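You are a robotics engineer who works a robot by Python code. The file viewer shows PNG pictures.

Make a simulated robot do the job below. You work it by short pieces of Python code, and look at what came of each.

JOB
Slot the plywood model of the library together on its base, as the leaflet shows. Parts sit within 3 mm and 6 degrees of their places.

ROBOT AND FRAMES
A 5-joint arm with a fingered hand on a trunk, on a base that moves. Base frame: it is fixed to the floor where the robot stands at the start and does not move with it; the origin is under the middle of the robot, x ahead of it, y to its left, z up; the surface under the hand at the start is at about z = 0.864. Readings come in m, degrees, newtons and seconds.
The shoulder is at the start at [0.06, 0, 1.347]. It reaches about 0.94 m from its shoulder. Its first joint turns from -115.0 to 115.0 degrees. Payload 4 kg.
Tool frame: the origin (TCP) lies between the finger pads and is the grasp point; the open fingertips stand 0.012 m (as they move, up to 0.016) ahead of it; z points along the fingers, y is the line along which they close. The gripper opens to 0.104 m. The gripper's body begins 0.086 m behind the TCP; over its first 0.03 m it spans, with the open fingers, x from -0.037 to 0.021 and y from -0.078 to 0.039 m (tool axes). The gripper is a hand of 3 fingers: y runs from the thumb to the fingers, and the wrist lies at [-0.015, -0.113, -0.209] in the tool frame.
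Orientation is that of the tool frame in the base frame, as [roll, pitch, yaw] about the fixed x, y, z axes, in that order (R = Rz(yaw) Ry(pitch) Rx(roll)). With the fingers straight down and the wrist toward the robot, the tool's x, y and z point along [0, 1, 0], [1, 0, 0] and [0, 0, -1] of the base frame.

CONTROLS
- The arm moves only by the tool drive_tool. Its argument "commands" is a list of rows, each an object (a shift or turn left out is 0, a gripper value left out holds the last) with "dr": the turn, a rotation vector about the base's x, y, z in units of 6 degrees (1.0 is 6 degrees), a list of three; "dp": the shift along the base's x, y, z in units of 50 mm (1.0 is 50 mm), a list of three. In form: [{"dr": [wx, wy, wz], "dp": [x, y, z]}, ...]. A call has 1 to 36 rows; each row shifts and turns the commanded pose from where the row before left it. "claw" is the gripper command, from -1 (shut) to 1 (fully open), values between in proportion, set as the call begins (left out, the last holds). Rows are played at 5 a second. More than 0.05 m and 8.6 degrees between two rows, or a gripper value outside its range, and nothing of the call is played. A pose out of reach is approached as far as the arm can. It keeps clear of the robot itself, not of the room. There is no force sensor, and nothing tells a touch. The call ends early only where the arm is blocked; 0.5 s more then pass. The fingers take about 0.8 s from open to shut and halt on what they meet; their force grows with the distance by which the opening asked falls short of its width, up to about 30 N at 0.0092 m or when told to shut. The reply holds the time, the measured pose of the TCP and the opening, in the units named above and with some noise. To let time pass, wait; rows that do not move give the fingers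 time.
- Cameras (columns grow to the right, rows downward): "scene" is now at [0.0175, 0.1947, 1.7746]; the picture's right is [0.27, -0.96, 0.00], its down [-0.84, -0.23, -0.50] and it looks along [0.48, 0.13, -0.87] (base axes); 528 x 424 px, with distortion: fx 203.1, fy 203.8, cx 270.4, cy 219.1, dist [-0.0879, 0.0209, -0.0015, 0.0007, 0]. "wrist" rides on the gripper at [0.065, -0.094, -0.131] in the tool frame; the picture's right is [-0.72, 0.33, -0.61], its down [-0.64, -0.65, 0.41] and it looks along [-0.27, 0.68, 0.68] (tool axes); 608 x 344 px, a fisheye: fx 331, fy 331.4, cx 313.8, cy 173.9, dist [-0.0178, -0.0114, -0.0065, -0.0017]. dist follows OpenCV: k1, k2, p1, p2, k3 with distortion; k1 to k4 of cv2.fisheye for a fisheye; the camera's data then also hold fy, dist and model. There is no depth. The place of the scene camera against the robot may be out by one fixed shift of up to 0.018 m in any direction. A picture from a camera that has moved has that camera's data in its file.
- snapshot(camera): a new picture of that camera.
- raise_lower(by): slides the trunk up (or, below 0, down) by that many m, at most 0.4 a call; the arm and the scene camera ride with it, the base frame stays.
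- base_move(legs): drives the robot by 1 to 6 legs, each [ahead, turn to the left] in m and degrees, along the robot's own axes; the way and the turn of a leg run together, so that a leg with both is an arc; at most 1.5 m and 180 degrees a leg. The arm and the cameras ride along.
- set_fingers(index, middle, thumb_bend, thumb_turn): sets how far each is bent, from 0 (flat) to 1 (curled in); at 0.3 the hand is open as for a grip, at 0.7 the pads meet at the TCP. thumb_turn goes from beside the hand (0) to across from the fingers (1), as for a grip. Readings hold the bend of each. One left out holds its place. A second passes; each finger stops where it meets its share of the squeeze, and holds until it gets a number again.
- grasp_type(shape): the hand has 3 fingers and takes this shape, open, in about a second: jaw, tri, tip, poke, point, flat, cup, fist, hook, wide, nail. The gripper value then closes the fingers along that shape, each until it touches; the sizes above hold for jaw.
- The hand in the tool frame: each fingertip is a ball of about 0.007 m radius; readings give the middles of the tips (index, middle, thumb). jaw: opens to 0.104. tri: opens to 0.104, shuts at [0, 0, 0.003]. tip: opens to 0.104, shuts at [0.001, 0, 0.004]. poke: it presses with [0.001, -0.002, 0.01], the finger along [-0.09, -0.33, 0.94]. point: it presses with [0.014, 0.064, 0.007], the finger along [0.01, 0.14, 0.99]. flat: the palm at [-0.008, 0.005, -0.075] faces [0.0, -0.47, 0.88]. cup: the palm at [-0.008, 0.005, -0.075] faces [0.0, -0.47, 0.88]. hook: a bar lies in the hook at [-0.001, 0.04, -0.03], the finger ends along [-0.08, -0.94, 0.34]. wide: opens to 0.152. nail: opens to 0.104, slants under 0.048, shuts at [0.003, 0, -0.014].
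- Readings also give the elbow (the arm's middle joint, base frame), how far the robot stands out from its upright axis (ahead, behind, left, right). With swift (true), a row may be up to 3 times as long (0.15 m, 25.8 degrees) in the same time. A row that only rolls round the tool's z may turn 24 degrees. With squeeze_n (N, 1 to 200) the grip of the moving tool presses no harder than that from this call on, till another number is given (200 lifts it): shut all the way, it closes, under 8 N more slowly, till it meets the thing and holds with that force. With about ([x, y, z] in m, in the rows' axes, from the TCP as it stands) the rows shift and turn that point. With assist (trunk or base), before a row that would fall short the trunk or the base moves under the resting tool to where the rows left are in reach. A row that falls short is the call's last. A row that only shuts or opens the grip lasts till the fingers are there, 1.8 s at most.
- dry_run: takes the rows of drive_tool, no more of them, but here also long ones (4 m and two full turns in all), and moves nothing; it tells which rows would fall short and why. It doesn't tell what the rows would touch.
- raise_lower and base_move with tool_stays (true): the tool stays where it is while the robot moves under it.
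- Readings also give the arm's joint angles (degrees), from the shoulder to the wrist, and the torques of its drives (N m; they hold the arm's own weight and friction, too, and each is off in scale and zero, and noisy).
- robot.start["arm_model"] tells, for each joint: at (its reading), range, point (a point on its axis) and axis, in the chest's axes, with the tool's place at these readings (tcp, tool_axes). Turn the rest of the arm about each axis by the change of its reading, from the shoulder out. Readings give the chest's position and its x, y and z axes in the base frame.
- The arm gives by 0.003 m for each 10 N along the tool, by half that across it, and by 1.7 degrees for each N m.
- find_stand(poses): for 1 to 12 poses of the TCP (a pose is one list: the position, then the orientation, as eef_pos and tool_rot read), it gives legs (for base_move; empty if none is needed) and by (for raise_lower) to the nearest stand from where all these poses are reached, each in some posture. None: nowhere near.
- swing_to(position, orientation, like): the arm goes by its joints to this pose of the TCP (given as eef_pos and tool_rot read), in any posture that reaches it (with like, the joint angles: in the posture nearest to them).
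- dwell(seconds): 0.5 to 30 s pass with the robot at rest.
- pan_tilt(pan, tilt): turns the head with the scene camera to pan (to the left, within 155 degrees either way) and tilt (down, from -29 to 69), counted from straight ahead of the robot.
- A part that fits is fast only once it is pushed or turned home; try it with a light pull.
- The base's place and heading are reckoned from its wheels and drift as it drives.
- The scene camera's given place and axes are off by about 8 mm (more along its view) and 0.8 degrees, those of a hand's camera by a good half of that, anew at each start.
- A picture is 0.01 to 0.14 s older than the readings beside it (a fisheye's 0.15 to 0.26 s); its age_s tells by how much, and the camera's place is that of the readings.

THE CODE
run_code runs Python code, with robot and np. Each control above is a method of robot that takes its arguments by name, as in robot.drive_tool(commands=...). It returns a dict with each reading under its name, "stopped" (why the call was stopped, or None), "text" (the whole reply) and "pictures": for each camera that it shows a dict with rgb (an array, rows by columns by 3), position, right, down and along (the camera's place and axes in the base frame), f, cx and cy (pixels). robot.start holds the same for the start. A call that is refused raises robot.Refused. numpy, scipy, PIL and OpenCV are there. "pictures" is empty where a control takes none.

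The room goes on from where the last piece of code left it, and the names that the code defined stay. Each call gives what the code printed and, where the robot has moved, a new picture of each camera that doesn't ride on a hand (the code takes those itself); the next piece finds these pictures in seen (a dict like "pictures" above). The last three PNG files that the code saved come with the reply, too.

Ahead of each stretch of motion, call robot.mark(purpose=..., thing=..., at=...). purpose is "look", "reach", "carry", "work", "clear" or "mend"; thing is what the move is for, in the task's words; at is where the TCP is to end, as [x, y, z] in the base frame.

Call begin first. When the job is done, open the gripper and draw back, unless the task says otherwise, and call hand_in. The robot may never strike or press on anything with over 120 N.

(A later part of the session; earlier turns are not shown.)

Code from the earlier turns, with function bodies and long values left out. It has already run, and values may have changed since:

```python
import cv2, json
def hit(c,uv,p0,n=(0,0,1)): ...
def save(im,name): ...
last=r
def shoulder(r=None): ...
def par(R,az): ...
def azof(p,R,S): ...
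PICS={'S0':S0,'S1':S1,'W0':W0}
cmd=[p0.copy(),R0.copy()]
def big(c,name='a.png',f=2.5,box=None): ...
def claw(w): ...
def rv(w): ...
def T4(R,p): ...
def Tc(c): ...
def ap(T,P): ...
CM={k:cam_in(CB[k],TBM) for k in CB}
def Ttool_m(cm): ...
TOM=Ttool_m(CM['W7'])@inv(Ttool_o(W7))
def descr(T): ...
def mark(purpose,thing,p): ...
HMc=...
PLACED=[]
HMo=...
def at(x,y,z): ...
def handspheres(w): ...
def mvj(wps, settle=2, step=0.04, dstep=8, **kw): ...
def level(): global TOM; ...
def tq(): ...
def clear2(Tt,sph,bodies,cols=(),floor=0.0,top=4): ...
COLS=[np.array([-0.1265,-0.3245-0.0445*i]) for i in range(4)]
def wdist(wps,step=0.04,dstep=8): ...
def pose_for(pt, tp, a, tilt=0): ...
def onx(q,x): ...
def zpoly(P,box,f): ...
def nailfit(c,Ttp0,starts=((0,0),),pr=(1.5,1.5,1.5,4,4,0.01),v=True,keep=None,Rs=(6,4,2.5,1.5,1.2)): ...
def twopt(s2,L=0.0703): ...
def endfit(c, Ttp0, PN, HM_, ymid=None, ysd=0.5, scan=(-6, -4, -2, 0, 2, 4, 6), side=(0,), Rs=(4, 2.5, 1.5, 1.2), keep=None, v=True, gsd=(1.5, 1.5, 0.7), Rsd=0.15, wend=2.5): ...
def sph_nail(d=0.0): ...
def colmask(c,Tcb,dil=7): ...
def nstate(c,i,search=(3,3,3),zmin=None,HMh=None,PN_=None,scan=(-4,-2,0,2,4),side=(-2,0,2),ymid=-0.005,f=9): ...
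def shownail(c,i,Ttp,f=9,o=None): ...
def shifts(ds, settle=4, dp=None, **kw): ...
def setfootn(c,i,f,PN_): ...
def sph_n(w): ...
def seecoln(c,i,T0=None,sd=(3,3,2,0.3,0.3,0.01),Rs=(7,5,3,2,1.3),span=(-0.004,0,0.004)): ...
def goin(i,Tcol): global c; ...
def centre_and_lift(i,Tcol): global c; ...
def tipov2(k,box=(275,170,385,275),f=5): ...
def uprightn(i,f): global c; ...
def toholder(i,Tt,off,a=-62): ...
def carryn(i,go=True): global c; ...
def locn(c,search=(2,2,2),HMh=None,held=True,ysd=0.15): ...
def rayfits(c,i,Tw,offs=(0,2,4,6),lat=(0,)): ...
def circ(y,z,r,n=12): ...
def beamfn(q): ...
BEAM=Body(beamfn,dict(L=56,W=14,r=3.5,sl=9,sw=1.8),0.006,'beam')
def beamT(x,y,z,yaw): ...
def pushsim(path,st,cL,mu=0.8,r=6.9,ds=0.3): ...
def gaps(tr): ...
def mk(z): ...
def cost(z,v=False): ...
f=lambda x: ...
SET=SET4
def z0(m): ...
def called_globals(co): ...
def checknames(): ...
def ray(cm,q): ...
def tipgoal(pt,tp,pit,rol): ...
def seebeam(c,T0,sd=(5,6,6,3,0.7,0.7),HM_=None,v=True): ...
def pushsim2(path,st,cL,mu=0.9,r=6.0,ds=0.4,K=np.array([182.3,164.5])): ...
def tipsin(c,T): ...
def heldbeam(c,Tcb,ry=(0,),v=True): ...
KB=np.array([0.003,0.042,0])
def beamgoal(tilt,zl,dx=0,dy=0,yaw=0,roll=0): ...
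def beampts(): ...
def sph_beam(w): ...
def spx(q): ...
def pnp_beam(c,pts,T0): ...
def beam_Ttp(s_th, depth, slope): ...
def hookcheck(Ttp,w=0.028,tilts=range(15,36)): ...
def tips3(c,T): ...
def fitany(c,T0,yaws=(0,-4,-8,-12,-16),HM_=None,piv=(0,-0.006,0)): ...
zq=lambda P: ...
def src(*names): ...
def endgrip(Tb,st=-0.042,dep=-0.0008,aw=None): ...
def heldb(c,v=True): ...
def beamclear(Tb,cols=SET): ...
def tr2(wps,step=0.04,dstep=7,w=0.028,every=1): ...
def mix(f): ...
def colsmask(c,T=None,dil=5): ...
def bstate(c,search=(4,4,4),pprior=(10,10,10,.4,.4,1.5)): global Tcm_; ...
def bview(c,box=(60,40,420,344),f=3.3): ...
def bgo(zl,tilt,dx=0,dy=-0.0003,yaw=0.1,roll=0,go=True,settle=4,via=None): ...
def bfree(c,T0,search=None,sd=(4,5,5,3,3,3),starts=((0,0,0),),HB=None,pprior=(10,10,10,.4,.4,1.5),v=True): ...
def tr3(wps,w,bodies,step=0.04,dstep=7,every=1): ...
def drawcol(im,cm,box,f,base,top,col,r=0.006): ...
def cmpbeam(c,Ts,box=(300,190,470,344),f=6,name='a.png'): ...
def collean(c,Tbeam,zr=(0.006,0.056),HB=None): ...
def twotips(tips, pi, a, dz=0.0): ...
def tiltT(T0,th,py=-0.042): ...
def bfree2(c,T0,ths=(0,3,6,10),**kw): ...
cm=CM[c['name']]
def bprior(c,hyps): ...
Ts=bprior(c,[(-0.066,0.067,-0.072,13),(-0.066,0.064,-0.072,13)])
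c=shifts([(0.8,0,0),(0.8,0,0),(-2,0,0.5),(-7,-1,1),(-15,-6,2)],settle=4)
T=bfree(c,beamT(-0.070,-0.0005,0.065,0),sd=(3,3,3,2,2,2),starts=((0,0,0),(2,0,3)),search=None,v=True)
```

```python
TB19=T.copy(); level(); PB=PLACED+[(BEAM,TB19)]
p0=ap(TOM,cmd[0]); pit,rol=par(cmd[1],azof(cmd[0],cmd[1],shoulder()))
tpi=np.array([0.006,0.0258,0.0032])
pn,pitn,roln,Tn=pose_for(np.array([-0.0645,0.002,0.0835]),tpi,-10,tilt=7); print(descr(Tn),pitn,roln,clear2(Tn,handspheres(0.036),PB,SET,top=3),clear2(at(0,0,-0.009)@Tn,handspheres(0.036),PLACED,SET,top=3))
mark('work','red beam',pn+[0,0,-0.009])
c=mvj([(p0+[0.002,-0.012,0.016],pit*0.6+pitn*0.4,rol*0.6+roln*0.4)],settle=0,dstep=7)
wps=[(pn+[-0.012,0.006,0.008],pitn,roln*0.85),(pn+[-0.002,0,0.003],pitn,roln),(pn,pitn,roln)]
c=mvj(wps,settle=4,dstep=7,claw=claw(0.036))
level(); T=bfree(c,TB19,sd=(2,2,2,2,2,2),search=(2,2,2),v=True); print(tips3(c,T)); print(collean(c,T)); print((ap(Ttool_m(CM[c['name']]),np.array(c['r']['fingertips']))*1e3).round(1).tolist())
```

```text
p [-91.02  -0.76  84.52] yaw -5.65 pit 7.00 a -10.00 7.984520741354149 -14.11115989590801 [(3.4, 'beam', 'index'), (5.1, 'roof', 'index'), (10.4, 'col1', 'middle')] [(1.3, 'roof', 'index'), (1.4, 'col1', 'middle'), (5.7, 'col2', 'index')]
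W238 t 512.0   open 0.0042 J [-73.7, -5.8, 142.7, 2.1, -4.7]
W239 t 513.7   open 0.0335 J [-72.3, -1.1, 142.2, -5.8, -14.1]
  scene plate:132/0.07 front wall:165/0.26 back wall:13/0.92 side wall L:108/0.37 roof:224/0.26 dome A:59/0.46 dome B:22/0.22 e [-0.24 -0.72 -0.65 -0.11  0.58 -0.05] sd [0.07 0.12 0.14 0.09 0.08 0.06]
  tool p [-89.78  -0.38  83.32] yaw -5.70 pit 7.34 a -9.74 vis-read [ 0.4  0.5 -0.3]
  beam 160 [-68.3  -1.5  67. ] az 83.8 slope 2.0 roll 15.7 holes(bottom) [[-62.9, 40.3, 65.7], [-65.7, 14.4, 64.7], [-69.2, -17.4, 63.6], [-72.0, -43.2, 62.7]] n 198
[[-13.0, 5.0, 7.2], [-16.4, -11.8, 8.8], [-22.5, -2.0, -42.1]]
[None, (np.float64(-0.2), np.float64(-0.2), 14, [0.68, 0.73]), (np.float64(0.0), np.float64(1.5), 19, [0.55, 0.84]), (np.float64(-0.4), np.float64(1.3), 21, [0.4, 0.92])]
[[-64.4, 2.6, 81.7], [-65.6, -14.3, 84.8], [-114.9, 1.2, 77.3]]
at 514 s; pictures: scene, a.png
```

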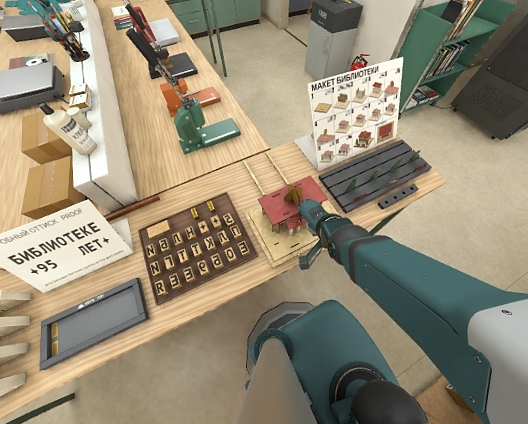

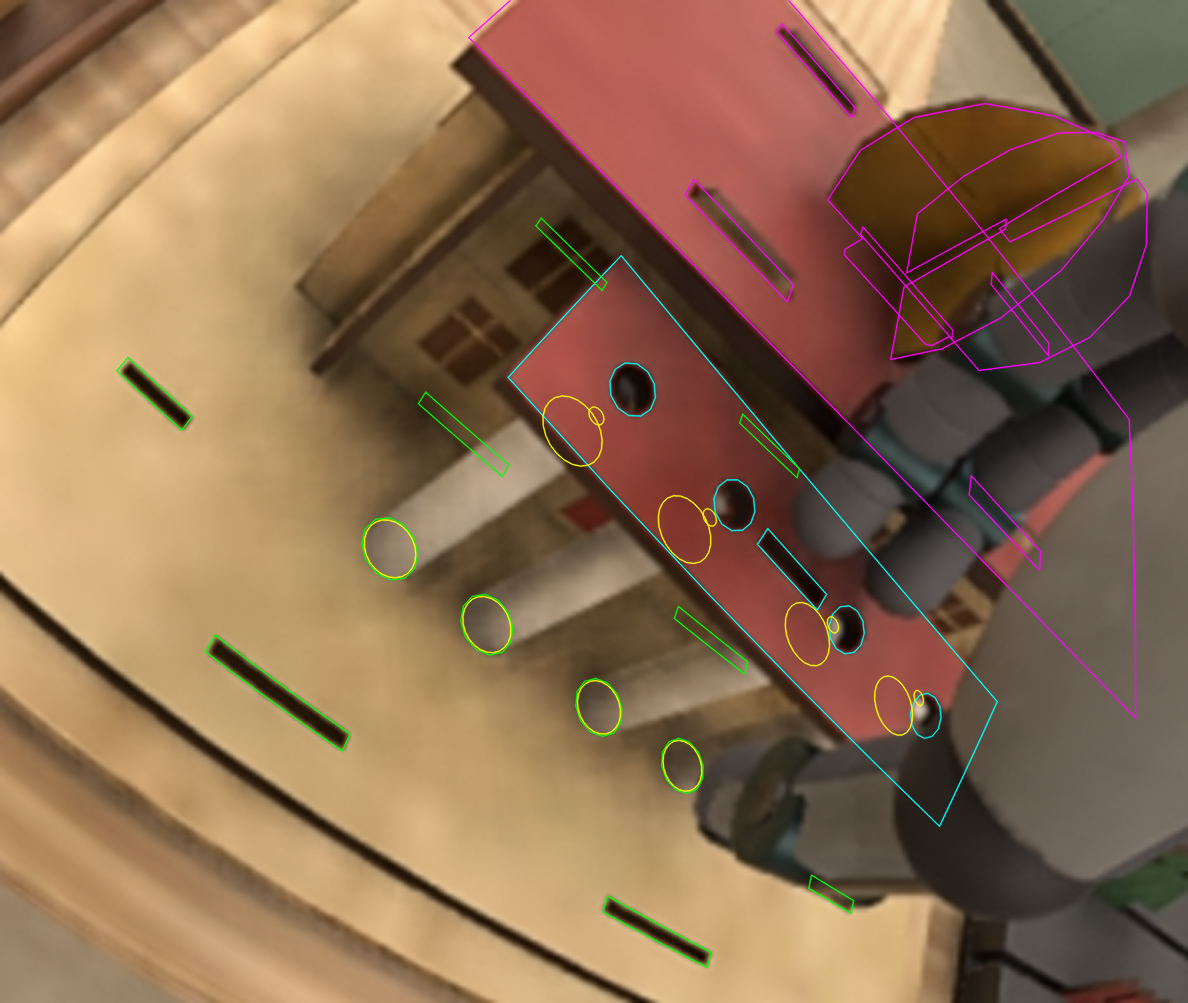

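```python
TB19=T.copy()
c=shifts([(0,0,-2),(-0.2,0,-3.5),(-0.4,0,-4.7),(-0.6,0,-5.7),(-0.7,0,-6.3)],settle=4)
level(); T=bfree(c,beamT(-0.069,-0.001,0.065,0),sd=(3,3,3,3,3,3),starts=((0,0,0),(0,0,2)),search=None,v=True); print(tips3(c,T)); print(collean(c,T)); print((ap(Ttool_m(CM[c['name']]),np.array(c['r']['fingertips']))*1e3).round(1).tolist())
```

```text
W240 t 515.8  tq [-0.38, -4.99, -2.41, 0.22, -0.03]
  scene plate:137/0.13 front wall:164/0.39 back wall:12/0.36 side wall L:116/0.29 roof:96/0.45 dome A:38/0.61 dome B:9/0.75 e [-0.79  1.39 -1.5  -0.25 -0.01 -0.04] sd [0.09 0.16 0.21 0.13 0.13 0.07]
  tool p [-89.63  -1.02  79.6 ] yaw -5.80 pit 7.28 a -9.69 vis-read [ 0.8 -1.8  1.5]
  beam 115 [-67.9  -1.9  67.1] az 83.2 slope 3.5 roll -0.4 holes(bottom) [[-62.9, 39.9, 66.7], [-66.0, 14.1, 65.1], [-69.8, -17.6, 63.1], [-72.9, -43.4, 61.5]] n 149
[[-10.6, 4.9, 3.1], [-14.7, -11.8, 3.8], [-6.3, -2.6, -46.8]]
[None, (np.float64(-0.1), np.float64(-0.2), 13, [0.68, 0.73]), (np.float64(0.1), np.float64(1.5), 21, [0.55, 0.84]), (np.float64(-0.3), np.float64(1.0), 24, [0.39, 0.92])]
[[-64.3, 1.9, 78.0], [-65.5, -15.0, 81.0], [-114.7, 0.6, 73.6]]
at 516 s; pictures: scene, a.png
```

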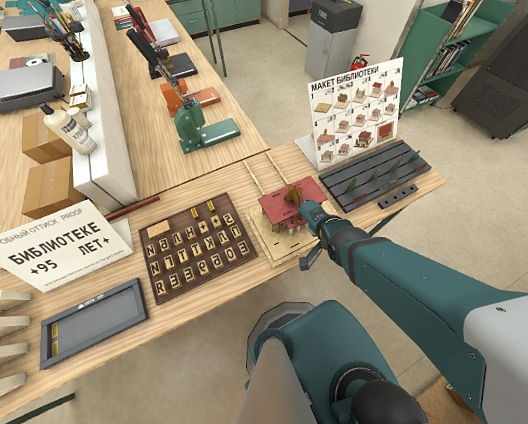

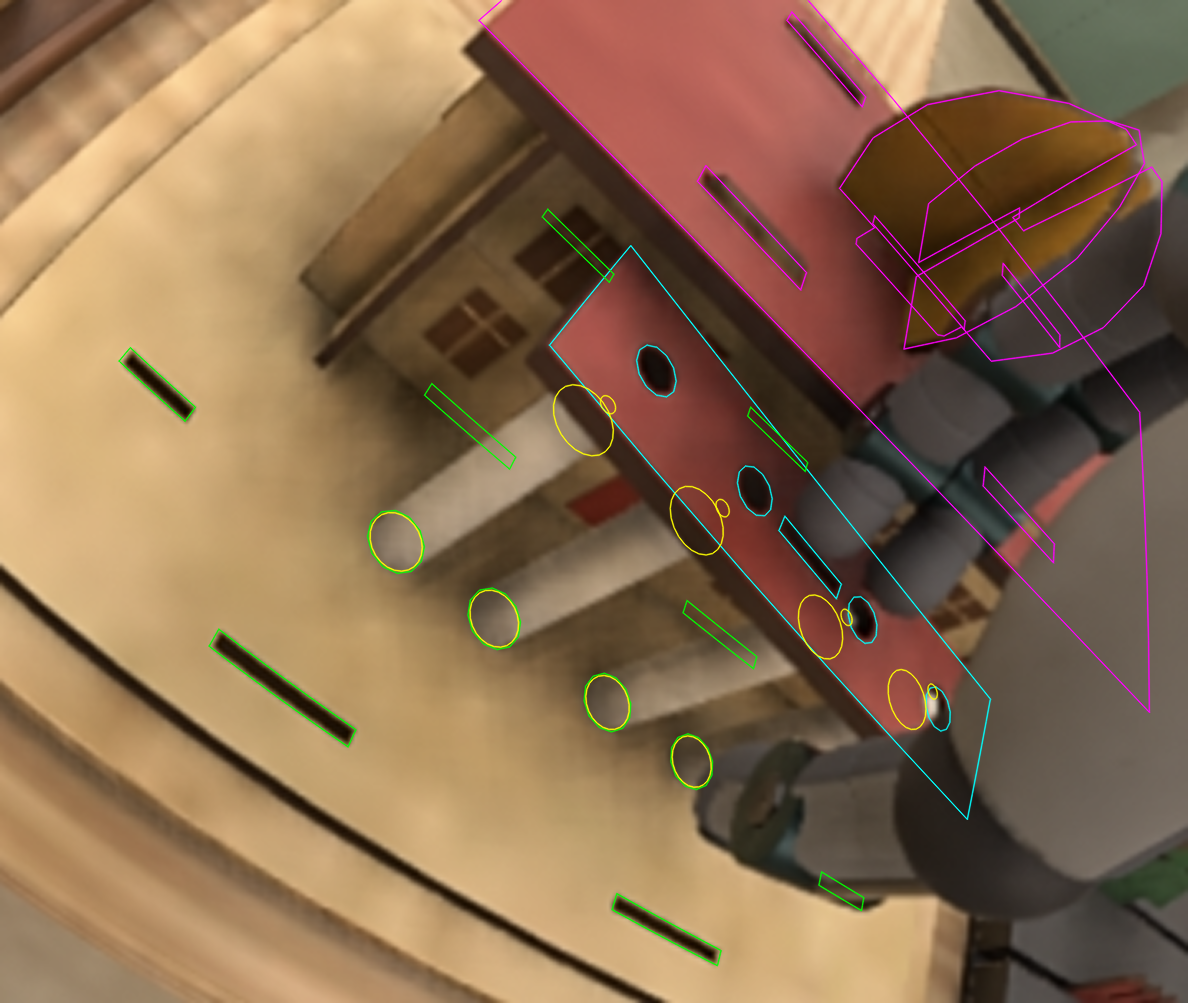

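```python
TB20=T.copy()
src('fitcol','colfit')
print(COLS if not hasattr(COLS,'__dict__') else COLS.__dict__)
for b,Tp in PLACED: o=b.geo()[0]; print(b.name,ap(Tp,np.c_[np.zeros(len(o)),o])[:,2].min().round(4),b.t)
# joint lean of the left column from the last views
A=[];B=[]
for k in ('W236','W237','W239','W240'):
    x=collean(PICS[k],TB19)[3]; print(k,x); A.append(x[3]); B.append(x[1])
print(np.linalg.lstsq(np.array(A[1:]),np.array(B[1:]),rcond=None)[0])
```

```text
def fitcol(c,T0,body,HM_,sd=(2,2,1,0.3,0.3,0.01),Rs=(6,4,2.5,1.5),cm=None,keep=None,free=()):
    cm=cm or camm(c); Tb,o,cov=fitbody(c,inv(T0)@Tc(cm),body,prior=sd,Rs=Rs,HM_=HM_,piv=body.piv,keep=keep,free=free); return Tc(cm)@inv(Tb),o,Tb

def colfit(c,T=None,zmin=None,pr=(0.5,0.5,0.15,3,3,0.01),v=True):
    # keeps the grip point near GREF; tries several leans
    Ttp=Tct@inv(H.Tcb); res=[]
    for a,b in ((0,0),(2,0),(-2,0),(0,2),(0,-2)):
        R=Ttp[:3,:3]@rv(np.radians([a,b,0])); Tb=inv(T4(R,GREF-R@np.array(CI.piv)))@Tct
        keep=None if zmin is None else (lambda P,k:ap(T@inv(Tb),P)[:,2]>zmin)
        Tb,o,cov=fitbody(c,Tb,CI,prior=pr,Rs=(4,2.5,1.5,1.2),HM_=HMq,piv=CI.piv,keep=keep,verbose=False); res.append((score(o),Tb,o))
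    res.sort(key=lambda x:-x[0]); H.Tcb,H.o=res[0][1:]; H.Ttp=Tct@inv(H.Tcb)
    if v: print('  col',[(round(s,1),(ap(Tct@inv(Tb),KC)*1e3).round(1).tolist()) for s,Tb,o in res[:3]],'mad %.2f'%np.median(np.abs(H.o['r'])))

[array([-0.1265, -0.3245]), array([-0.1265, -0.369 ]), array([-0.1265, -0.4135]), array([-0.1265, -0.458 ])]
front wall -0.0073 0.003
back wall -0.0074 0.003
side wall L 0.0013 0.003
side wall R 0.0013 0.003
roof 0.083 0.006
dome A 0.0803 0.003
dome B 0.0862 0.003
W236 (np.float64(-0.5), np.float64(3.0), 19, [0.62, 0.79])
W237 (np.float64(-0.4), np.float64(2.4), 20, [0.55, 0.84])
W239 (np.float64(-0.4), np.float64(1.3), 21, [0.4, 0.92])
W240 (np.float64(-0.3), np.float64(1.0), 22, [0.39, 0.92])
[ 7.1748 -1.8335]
at 516 s; pictures: none, as the robot has not moved
```

```python
def enh(c,box,f,g=1.0):
    im=cv2.resize(c['rgb'][box[1]:box[3],box[0]:box[2]],None,fx=f,fy=f,interpolation=cv2.INTER_LANCZOS4).astype(np.float32); lo,hi=np.percentile(im,1),np.percentile(im,99.5); return (np.clip((im-lo)/(hi-lo),0,1)**g*255).astype(np.uint8)
a=enh(PICS['W230'],(135,65,225,155),8); b=enh(PICS['W239'],(225,135,315,225),8,0.6)
save(np.hstack([a,b]),'a.png')
k='W202'; big(PICS[k],'b.png',2.2)
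```

```text
at 516 s; pictures: a.png, b.png
```

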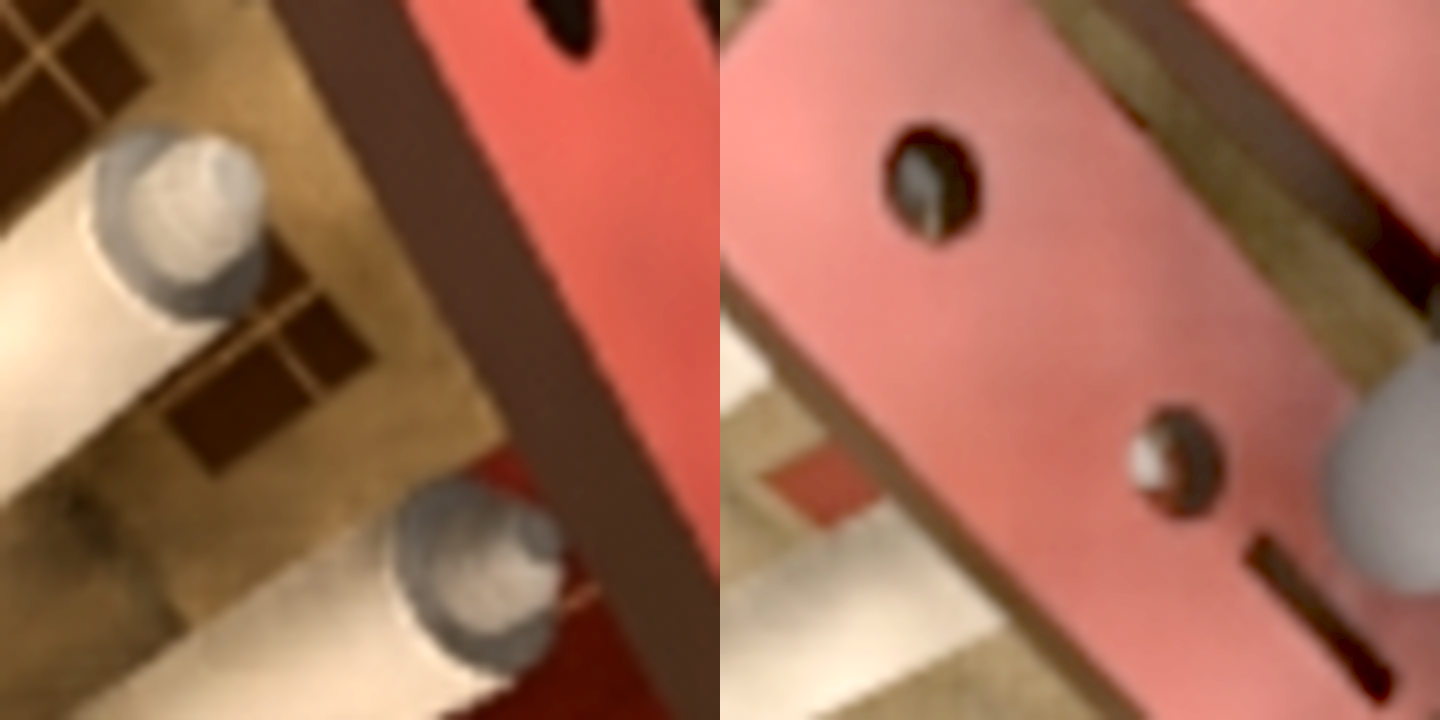

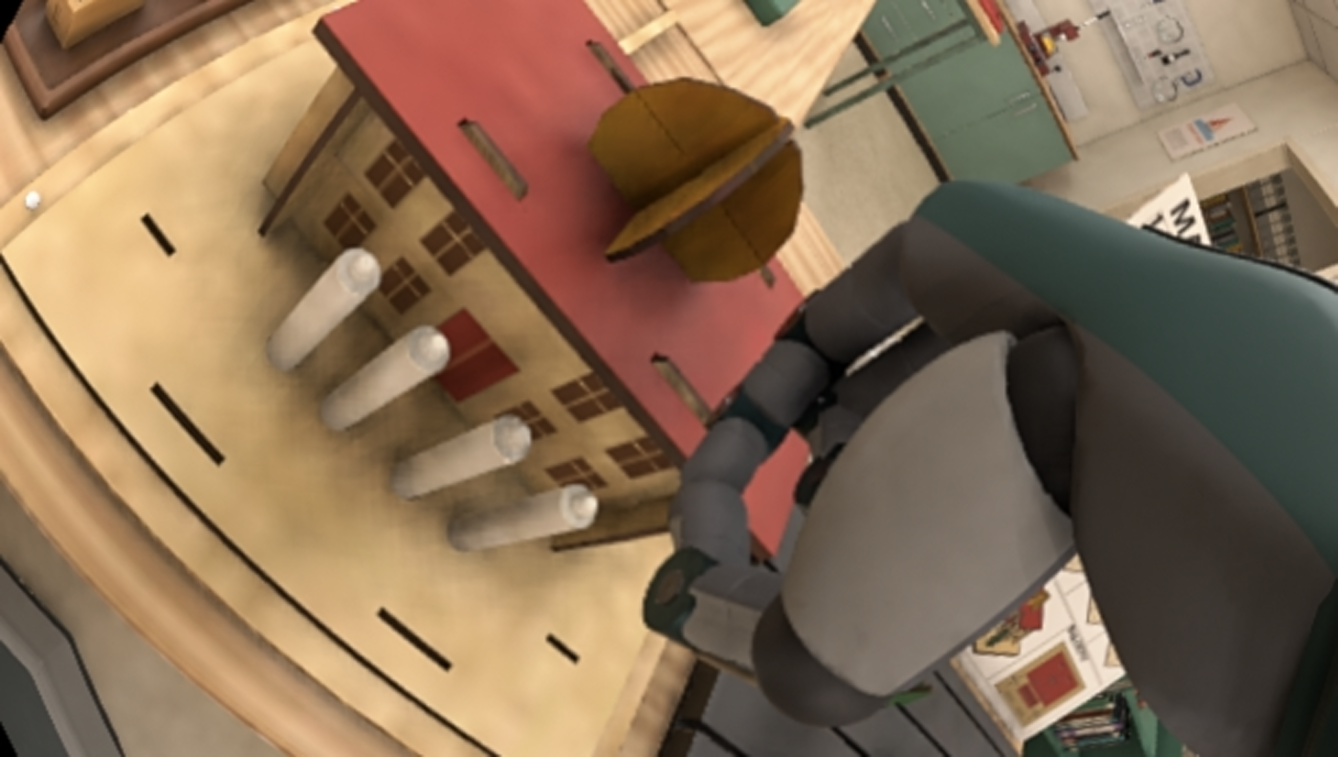

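```python
level(); p0=ap(TOM,cmd[0]); pit,rol=par(cmd[1],azof(cmd[0],cmd[1],shoulder())); PB=PLACED+[(BEAM,TB19)]
tpi=np.array(last['fingertips'][0])
pn,pitn,roln,Tn=pose_for(np.array([-0.0915,0.047,0.0720]),tpi,1,tilt=1); print(descr(Tn),pitn,roln,(ap(Tn,np.array(last['fingertips']))*1e3).round(1).tolist(),clear2(Tn,handspheres(0.034),PB,SET,top=2))
wps=[(p0+[-0.001,0,0.008],pit,rol),(p0+[-0.016,0.020,0.010],(pit+pitn)/2,(rol+roln)/2),(pn+[-0.002,-0.003,0.006],pitn,roln),(pn,pitn,roln)]
print(wdist(wps,dstep=7))
mark('mend','red beam',pn+[0.011,0,0])
c=mvj(wps,settle=4,dstep=7)
level(); T=bfree(c,TB19,sd=(2,2,2,2,2,2),starts=((0,0,0),),search=(2,2,2),v=True); print(tips3(c,T)); print(collean(c,T)); print((ap(Ttool_m(CM[c['name']]),np.array(c['r']['fingertips']))*1e3).round(1).tolist()); big(c,'b.png',6,(220,90,400,250))
```

```text
p [-116.85   46.81   75.26] yaw -13.89 pit 1.00 a 1.00 1.0113160874554215 1.6236860018390105 [[-91.5, 47.0, 72.0], [-94.8, 30.1, 71.8], [-141.8, 52.6, 71.9]] [(6.5, 'beam', 'index'), (10.9, 'col3', 'index')]
[0.295 0.293 0.291 0.287 0.284 0.283]
W241 t 518.0   open 0.0354 J [-76.3, -4.4, 144.9, 1.7, 1.3]
  scene plate:74/0.11 front wall:144/0.49 back wall:34/0.44 side wall L:92/0.33 roof:187/0.27 dome A:57/0.31 dome B:1/0.53 e [-0.66  0.37 -0.29 -0.08  0.58  0.19] sd [0.16 0.23 0.19 0.15 0.09 0.13]
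  tool p [-118.57   46.23   73.63] yaw -14.08 pit 1.31 a 1.02 vis-read [-0.9  0.9 -1.8]
  beam 33 [-69.6   0.7  69. ] az 88.5 slope 4.3 roll 15.3 holes(bottom) [[-67.8, 42.8, 69.2], [-68.4, 16.8, 67.3], [-69.3, -15.1, 64.9], [-69.9, -41.0, 63.0]] n 48
[[-4.7, 45.0, -24.3], [-6.5, 28.1, -26.8], [-17.4, 49.5, -73.2]]
[None, None, None, (np.float64(-0.3), np.float64(3.0), 12, [0.56, 0.83])]
[[-93.2, 46.3, 70.5], [-96.5, 29.4, 70.3], [-143.5, 52.1, 70.1]]
at 518 s; pictures: scene, a.png, b.png
```

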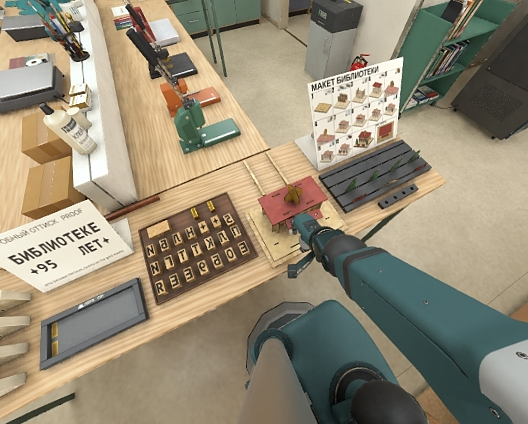

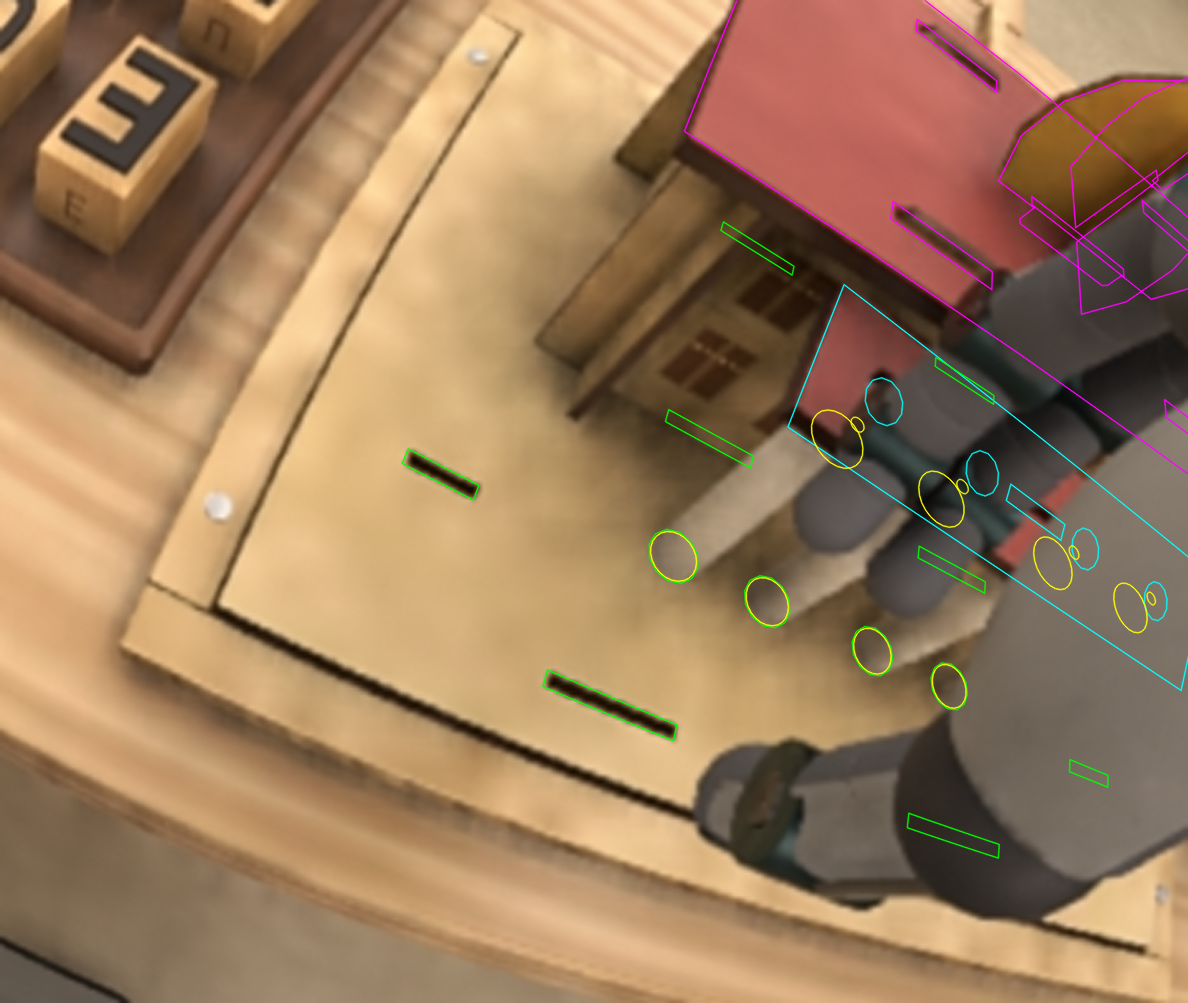

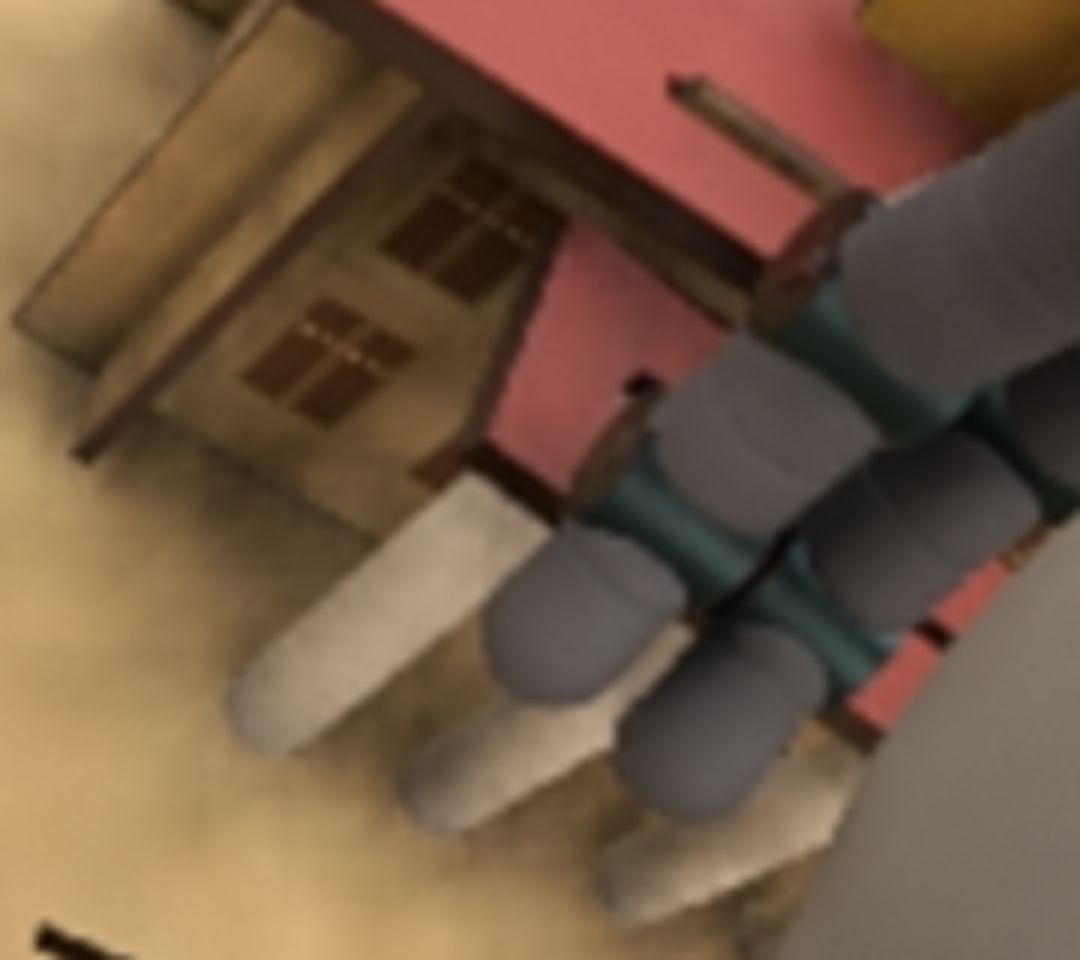

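```python
cm=CM[c['name']]
for z in (0.067,0.070,0.0735):
    print(z,(hit(cm,np.array([(220+570/6-0.42,90+222/6-0.42),(220+487/6-0.42,90+438/6-0.42)]),z)*1e3).round(1).tolist())
c=shifts([(4,0,1.2),(7,0,1.8),(9,0,2),(10.4,0,2),(11.5,0,2),(12.4,0,2)],settle=4)
level(); T=bfree(c,TB20,sd=(2,2,2,2,2,2),starts=((0,0,0),(0,0,-3)),search=None,v=False); print(collean(c,T)); print((ap(Ttool_m(CM[c['name']]),np.array(c['r']['fingertips']))*1e3).round(1).tolist()); big(c,'b.png',6,(220,90,400,250))
```

```text
0.067 [[-39.7, 50.2, 67.0], [-73.5, 55.3, 67.0]]
0.07 [[-43.3, 52.0, 70.0], [-76.3, 56.9, 70.0]]
0.0735 [[-47.5, 54.1, 73.5], [-79.6, 58.9, 73.5]]
W242 t 520.1  tq [-0.38, -7.13, -5.75, -0.82, 0.07]
  scene plate:81/0.12 front wall:133/0.60 back wall:37/0.40 side wall L:88/0.25 roof:189/0.34 dome A:56/0.28 dome B:1/1.56 e [-1.31 -0.45 -1.9  -0.12  0.5  -0.01] sd [0.15 0.24 0.2  0.15 0.09 0.12]
  tool p [-106.87   47.2    75.82] yaw -13.62 pit 1.27 a 1.01 vis-read [0.6 0.3 1.1]
  beam 28 [-69.2  -1.5  63.9] az 78.4 slope 4.6 roll 4.1 holes(bottom) [[-60.5, 39.7, 64.3], [-65.7, 14.3, 62.2], [-72.2, -16.9, 59.6], [-77.4, -42.3, 57.5]] n 42
[None, None, None, (np.float64(-0.4), np.float64(3.4), 16, [0.6, 0.8])]
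[[-81.5, 47.5, 72.7], [-84.7, 30.6, 72.5], [-131.9, 52.9, 72.3]]
at 520 s; pictures: scene, b.png
```

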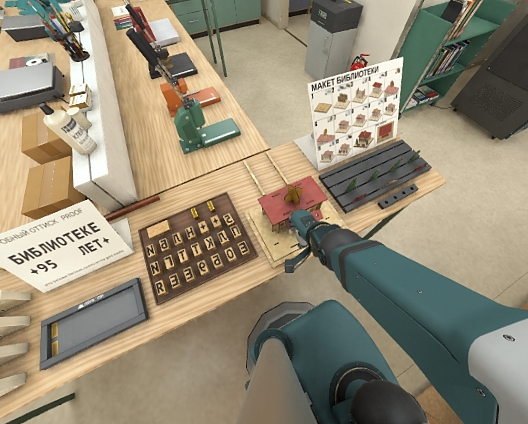

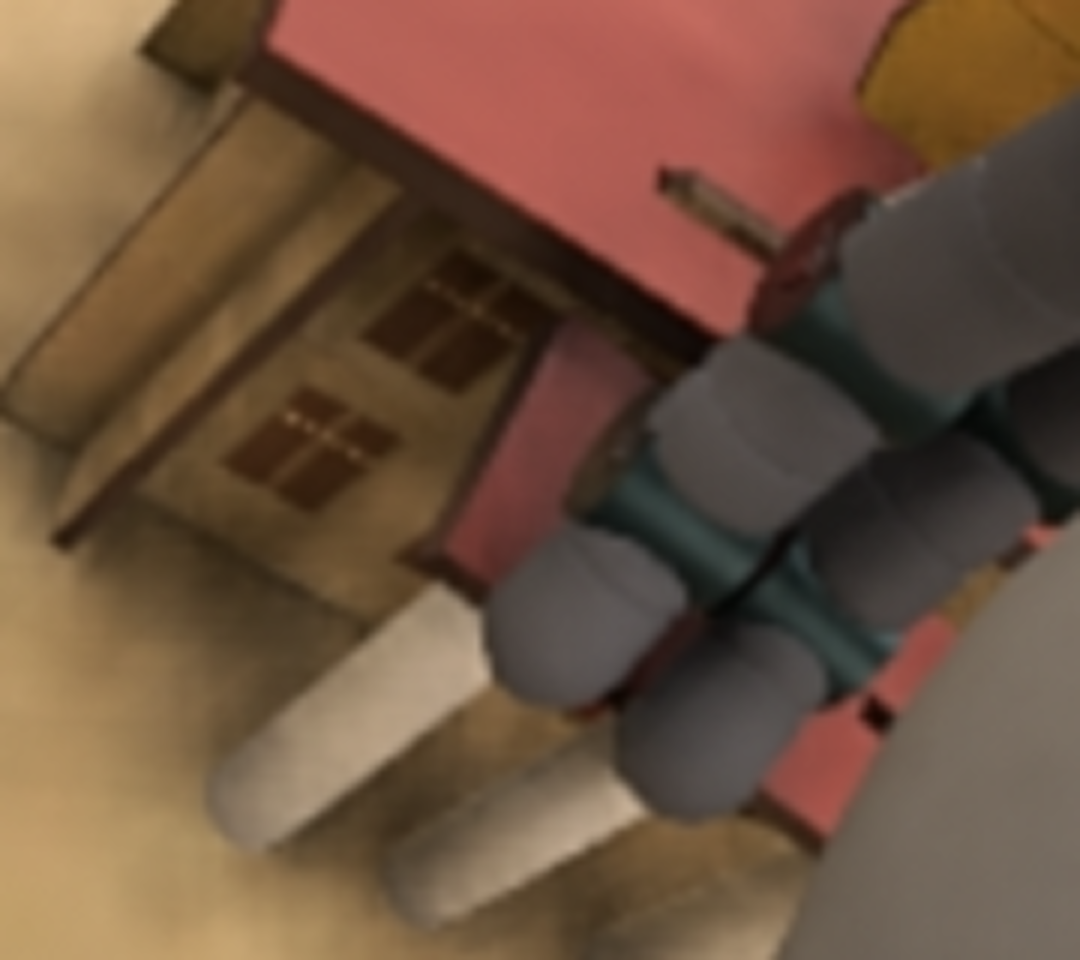

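```python
cm=CM[c['name']]
for z in (0.064,0.067,0.070,0.0735,0.077):
    print(z,(hit(cm,np.array([(220+567/6-0.42,90+318/6-0.42),(220+443/6-0.42,90+548/6-0.42),(220+800/6-0.42,90+815/6-0.42),(220+935/6-0.42,90+610/6-0.42)]),z)*1e3).round(1).tolist())
# hand mask for the present opening, from the pictures taken with it
ks=[k for k in ('W220','W221','W222','W223','W224','W239','W240','W241','W242')]
St=np.stack([PICS[k]['rgb'].astype(np.float32) for k in ks]); ch=St/ (St.sum(-1,keepdims=True)+1)
sat=np.median(St.max(-1)-St.min(-1),0)/(np.median(St.max(-1),0)+1); lum=np.median(St.mean(-1),0); red=np.median(ch[...,0]-ch[...,2],0)
m=((red<0.085)&(lum<150))&(cv2.dilate((HMo|HMc).astype(np.uint8),np.ones((9,9)))>0)
m=cv2.morphologyEx(m.astype(np.uint8),cv2.MORPH_CLOSE,np.ones((5,5))); m=cv2.morphologyEx(m,cv2.MORPH_OPEN,np.ones((3,3)))
HM36=cv2.dilate(m,np.ones((5,5)))>0
im=c['rgb'].copy(); im[HM36]=(im[HM36]*0.5+np.array([0,0,120])).astype(np.uint8); save(cv2.resize(im,None,fx=2.2,fy=2.2),'a.png')
```

```text
0.064 [[-35.8, 47.0, 64.0], [-72.3, 56.1, 64.0], [-80.6, 9.1, 64.0], [-44.2, -10.1, 64.0]]
0.067 [[-39.0, 48.8, 67.0], [-74.8, 57.7, 67.0], [-82.9, 11.8, 67.0], [-47.3, -7.0, 67.0]]
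0.07 [[-42.3, 50.6, 70.0], [-77.2, 59.3, 70.0], [-85.2, 14.4, 70.0], [-50.4, -3.9, 70.0]]
0.0735 [[-46.2, 52.7, 73.5], [-80.1, 61.2, 73.5], [-87.8, 17.5, 73.5], [-54.0, -0.4, 73.5]]
0.077 [[-50.0, 54.8, 77.0], [-83.0, 63.0, 77.0], [-90.5, 20.6, 77.0], [-57.6, 3.2, 77.0]]
at 520 s; pictures: a.png
```

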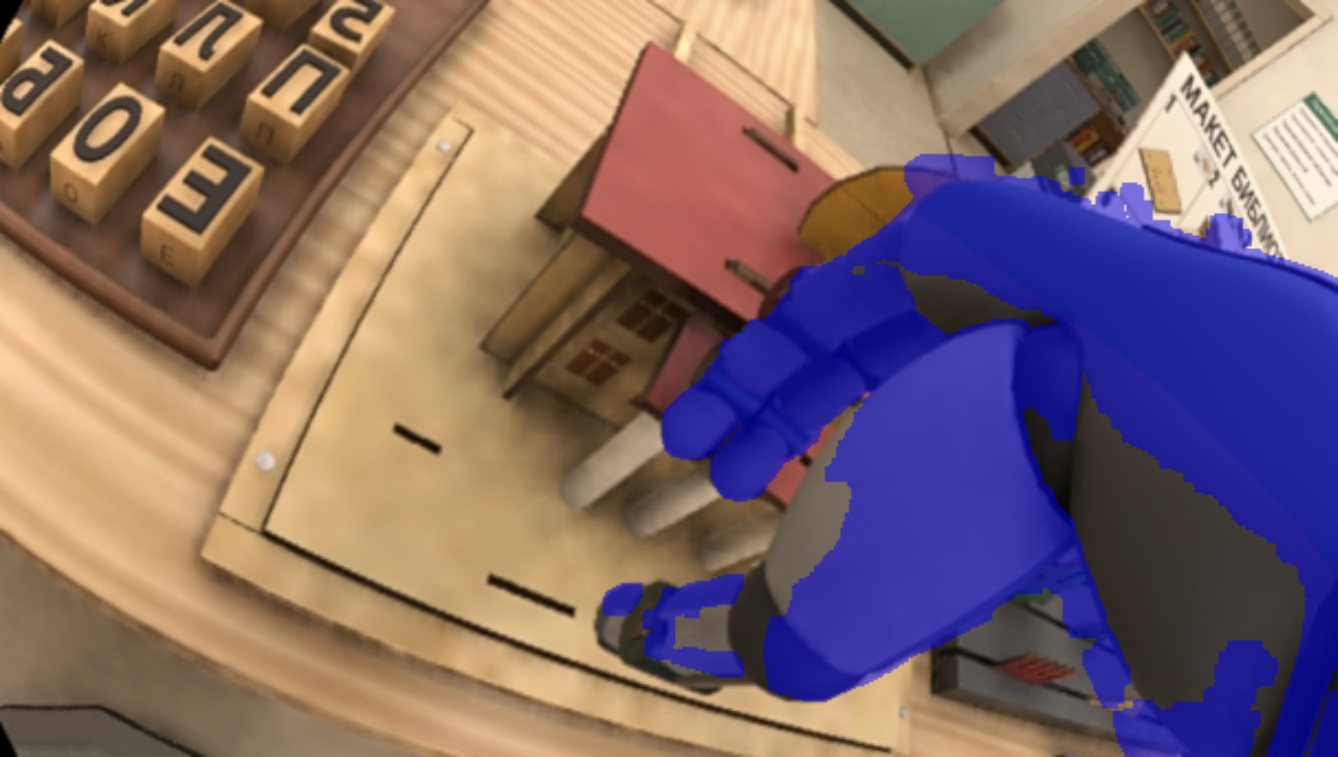

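```python
c=shifts([(-3,0,0),(-7,0,-2),(-8,0,-4.5)],settle=4)
level(); T=bfree(c,TB19,sd=(2,2,2,2,2,2),starts=((0,0,0),(0,0,-3)),search=None,v=False); print(collean(c,T)); print((ap(Ttool_m(CM[c['name']]),np.array(c['r']['fingertips']))*1e3).round(1).tolist()); big(c,'b.png',6,(220,90,400,250))
```

```text
W243 t 521.6  tq [-0.37, -6.93, -5.68, -0.81, 0.05]
  scene plate:75/0.10 front wall:135/0.39 back wall:33/0.48 side wall L:98/0.40 roof:172/0.27 dome A:67/0.30 e [ 0.72 -0.36  0.66 -0.21  0.45  0.02] sd [0.16 0.23 0.19 0.15 0.1  0.13]
  tool p [-115.78   47.9    71.41] yaw -13.69 pit 1.31 a 0.85 vis-read [-1.3  0.1 -1.4]
  beam 37 [-70.   -0.6  66.7] az 81.8 slope 3.3 roll 13.2 holes(bottom) [[-63.3, 40.9, 66.1], [-67.0, 15.2, 64.6], [-71.6, -16.4, 62.8], [-75.3, -42.1, 61.4]] n 50
[None, None, None, (np.float64(-0.3), np.float64(3.2), 10, [0.58, 0.82])]
[[-90.4, 48.2, 68.3], [-93.6, 31.2, 68.1], [-140.8, 53.6, 67.9]]
at 522 s; pictures: scene, b.png
```

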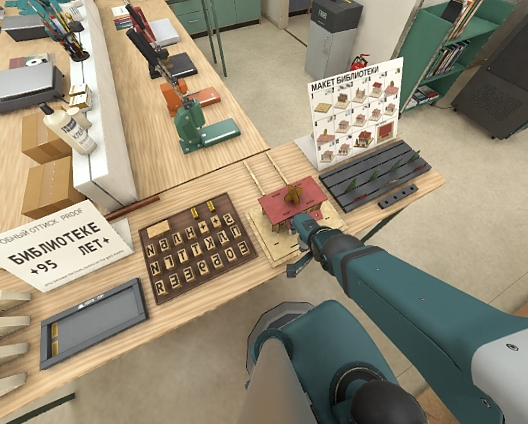

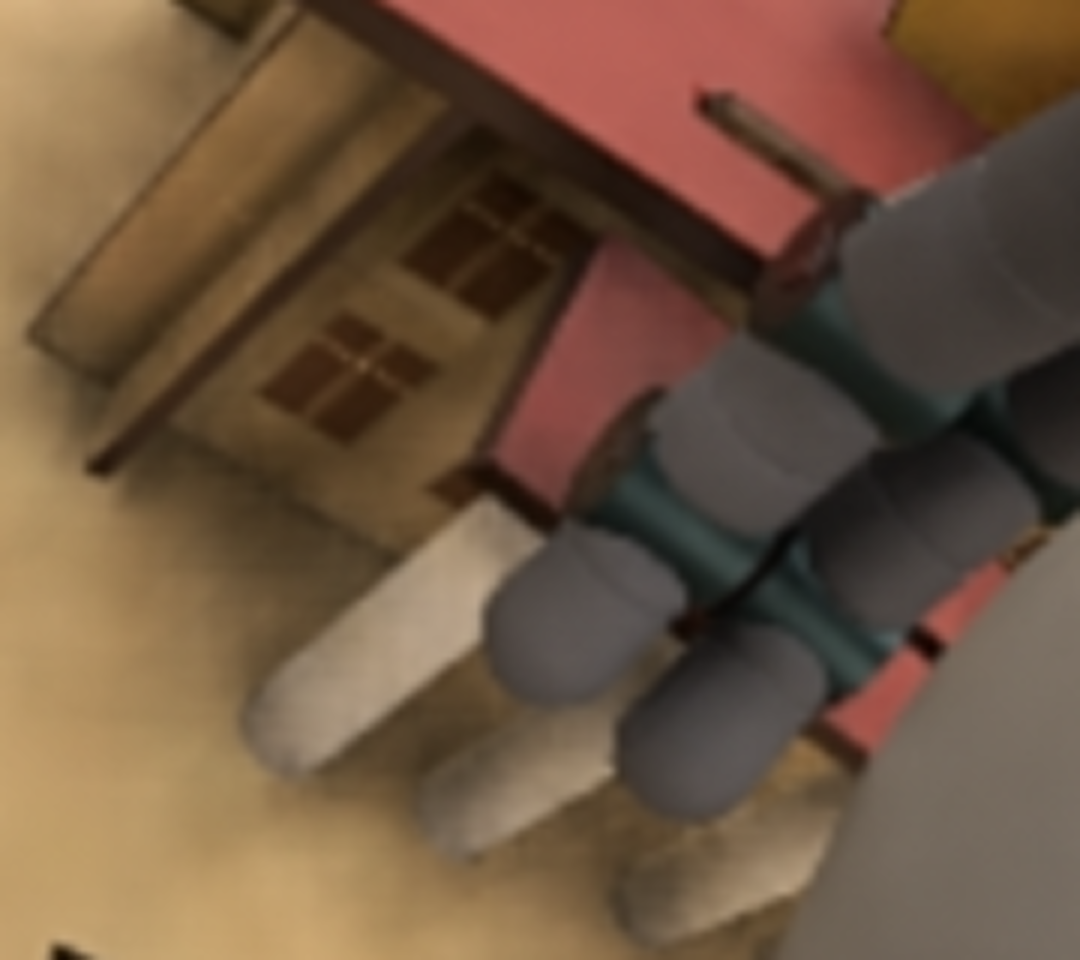

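```python
c=shifts([(3,0,-0.3),(5,0,-0.3),(6.4,0,-0.2),(7.6,0,0),(8.6,0,0.2)],settle=4)
level(); T=bfree(c,TB19,sd=(2,2,2,2,2,2),starts=((0,0,0),(3,0,0),(3,0,-3)),search=None,v=False); print(collean(c,T)); print((ap(Ttool_m(CM[c['name']]),np.array(c['r']['fingertips']))*1e3).round(1).tolist()); big(c,'b.png',6,(220,90,400,250))
```

```text
W244 t 523.6  tq [-0.35, -6.81, -5.93, -0.89, 0.08]
  scene plate:85/0.11 front wall:124/0.34 back wall:38/0.56 side wall L:90/0.63 roof:196/0.31 dome A:64/0.40 dome B:2/0.85 e [-0.36  1.1  -2.57  0.05  0.44  0.09] sd [0.15 0.22 0.18 0.15 0.09 0.12]
  tool p [-107.18   47.82   71.4 ] yaw -13.68 pit 1.29 a 0.82 vis-read [-0.1 -0.9  1.7]
  beam 20 [-61.4   3.3  72. ] az 91.8 slope 0.6 roll 13.3 holes(bottom) [[-62.0, 45.3, 69.5], [-61.2, 19.3, 69.2], [-60.2, -12.7, 68.9], [-59.4, -38.7, 68.6]] n 37
[None, None, None, (np.float64(-0.2), np.float64(4.3), 14, [0.61, 0.8])]
[[-81.8, 48.1, 68.2], [-85.0, 31.2, 68.1], [-132.2, 53.5, 67.9]]
at 524 s; pictures: scene, b.png
```

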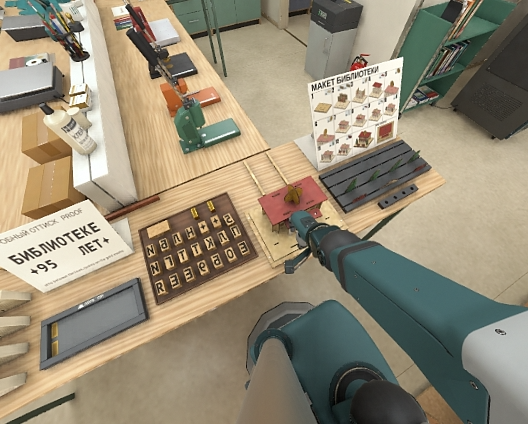

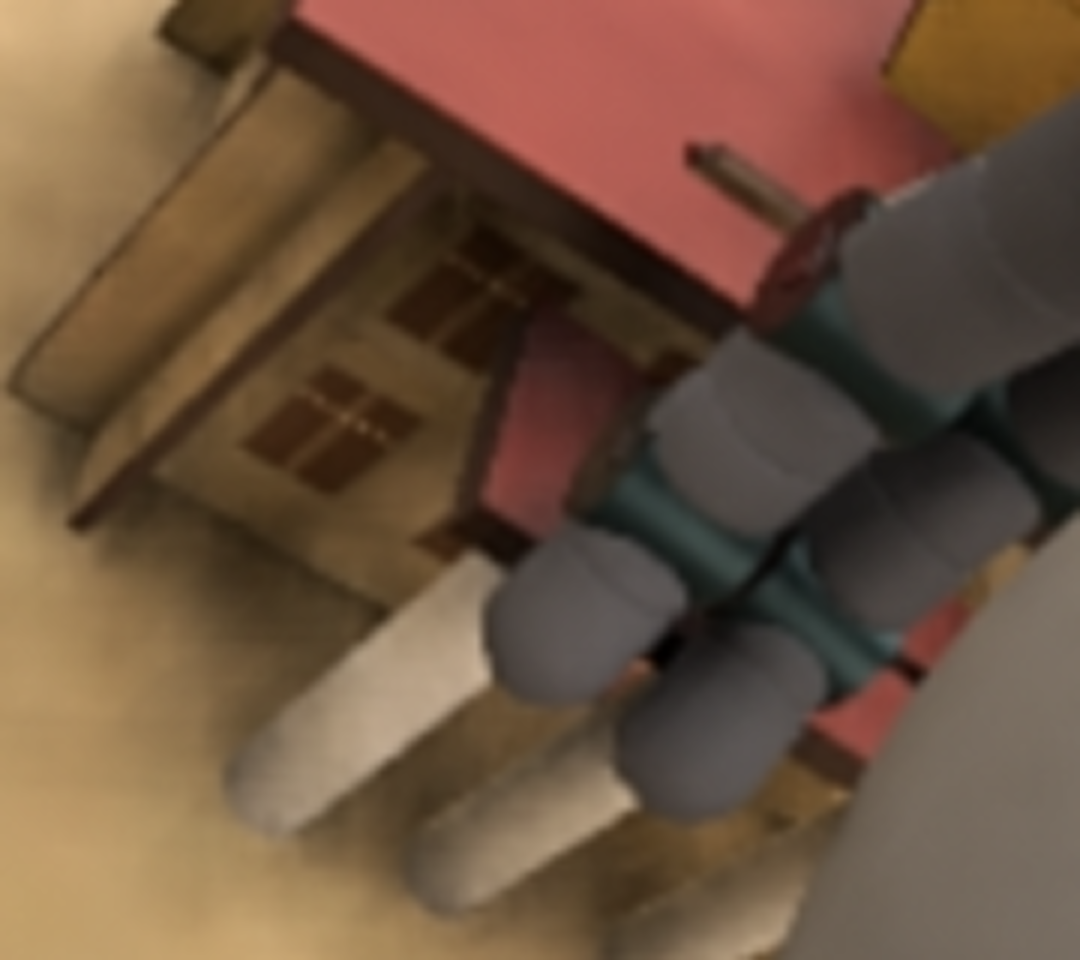

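```python
cm=CM[c['name']]
for z in (0.064,0.067,0.070,0.0735):
    print(z,(hit(cm,np.array([(220+537/6-0.42,90+303/6-0.42),(220+481/6-0.42,90+500/6-0.42),(220+835/6-0.42,90+735/6-0.42),(220+955/6-0.42,90+595/6-0.42)]),z)*1e3).round(1).tolist())
```

```text
0.064 [[-41.5, 54.1, 64.0], [-68.9, 56.1, 64.0], [-72.8, 9.4, 64.0], [-45.1, -8.5, 64.0]]
0.067 [[-44.7, 55.8, 67.0], [-71.5, 57.8, 67.0], [-75.4, 12.2, 67.0], [-48.3, -5.4, 67.0]]
0.07 [[-48.0, 57.5, 70.0], [-74.2, 59.4, 70.0], [-77.9, 14.9, 70.0], [-51.4, -2.2, 70.0]]
0.0735 [[-51.8, 59.5, 73.5], [-77.2, 61.4, 73.5], [-80.9, 18.1, 73.5], [-55.2, 1.5, 73.5]]
at 524 s; pictures: none, as the robot has not moved
```

```python
level(); p0=ap(TOM,cmd[0]); pit,rol=par(cmd[1],azof(cmd[0],cmd[1],shoulder()))
pn,pitn,roln,Tn=pose_for(np.array([-0.072,-0.012,0.092]),tpi,-10,tilt=5); print(descr(Tn))
wps=[(p0+[-0.004,0,0.001],pit,rol),(p0+[-0.011,0,0.004],pit,rol),(p0+[-0.010,-0.010,0.020],pit*0.8+pitn*0.2,rol*0.8+roln*0.2),(pn,pitn,roln)]
print(wdist(wps,dstep=7))
mark('clear','red beam',pn)
c=mvj(wps,settle=4,dstep=7)
level(); T=bfree(c,beamT(-0.068,-0.001,0.064,0),sd=(4,4,4,4,4,3),starts=((0,0,0),(4,0,0)),search=(2,2,2),v=True); print(collean(c,T))
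```

```text
p [-97.32 -14.26  94.67] yaw -7.27 pit 5.00 a -10.00
[0.29  0.284 0.289 0.297 0.306]
W245 t 525.5   open 0.0354 J [-70.4, -2.6, 140.3, -0.2, -15.0]
  scene plate:118/0.07 front wall:160/0.24 back wall:7/0.35 side wall L:119/0.41 roof:253/0.27 dome A:64/0.75 dome B:105/0.31 e [-1.52 -0.64  0.56 -0.47  0.61 -0.29] sd [0.07 0.14 0.18 0.1  0.08 0.06]
  tool p [-96.09 -14.58  93.55] yaw -6.91 pit 5.05 a -9.52 vis-read [ 0.6 -0.6 -0.7]
  beam 161 [-66.1  -0.4  65.2] az 85.7 slope 0.6 roll -5.1 holes(bottom) [[-63.2, 41.5, 62.7], [-65.2, 15.6, 62.4], [-67.6, -16.3, 62.1], [-69.5, -42.2, 61.8]] n 232
[(np.float64(0.5), np.float64(-0.0), 11, [0.72, 0.69]), (np.float64(0.2), np.float64(1.0), 17, [0.63, 0.77]), (np.float64(0.1), np.float64(1.7), 19, [0.48, 0.88]), (np.float64(-0.2), np.float64(0.7), 22, [0.3, 0.95])]
at 526 s; pictures: scene, a.png
```

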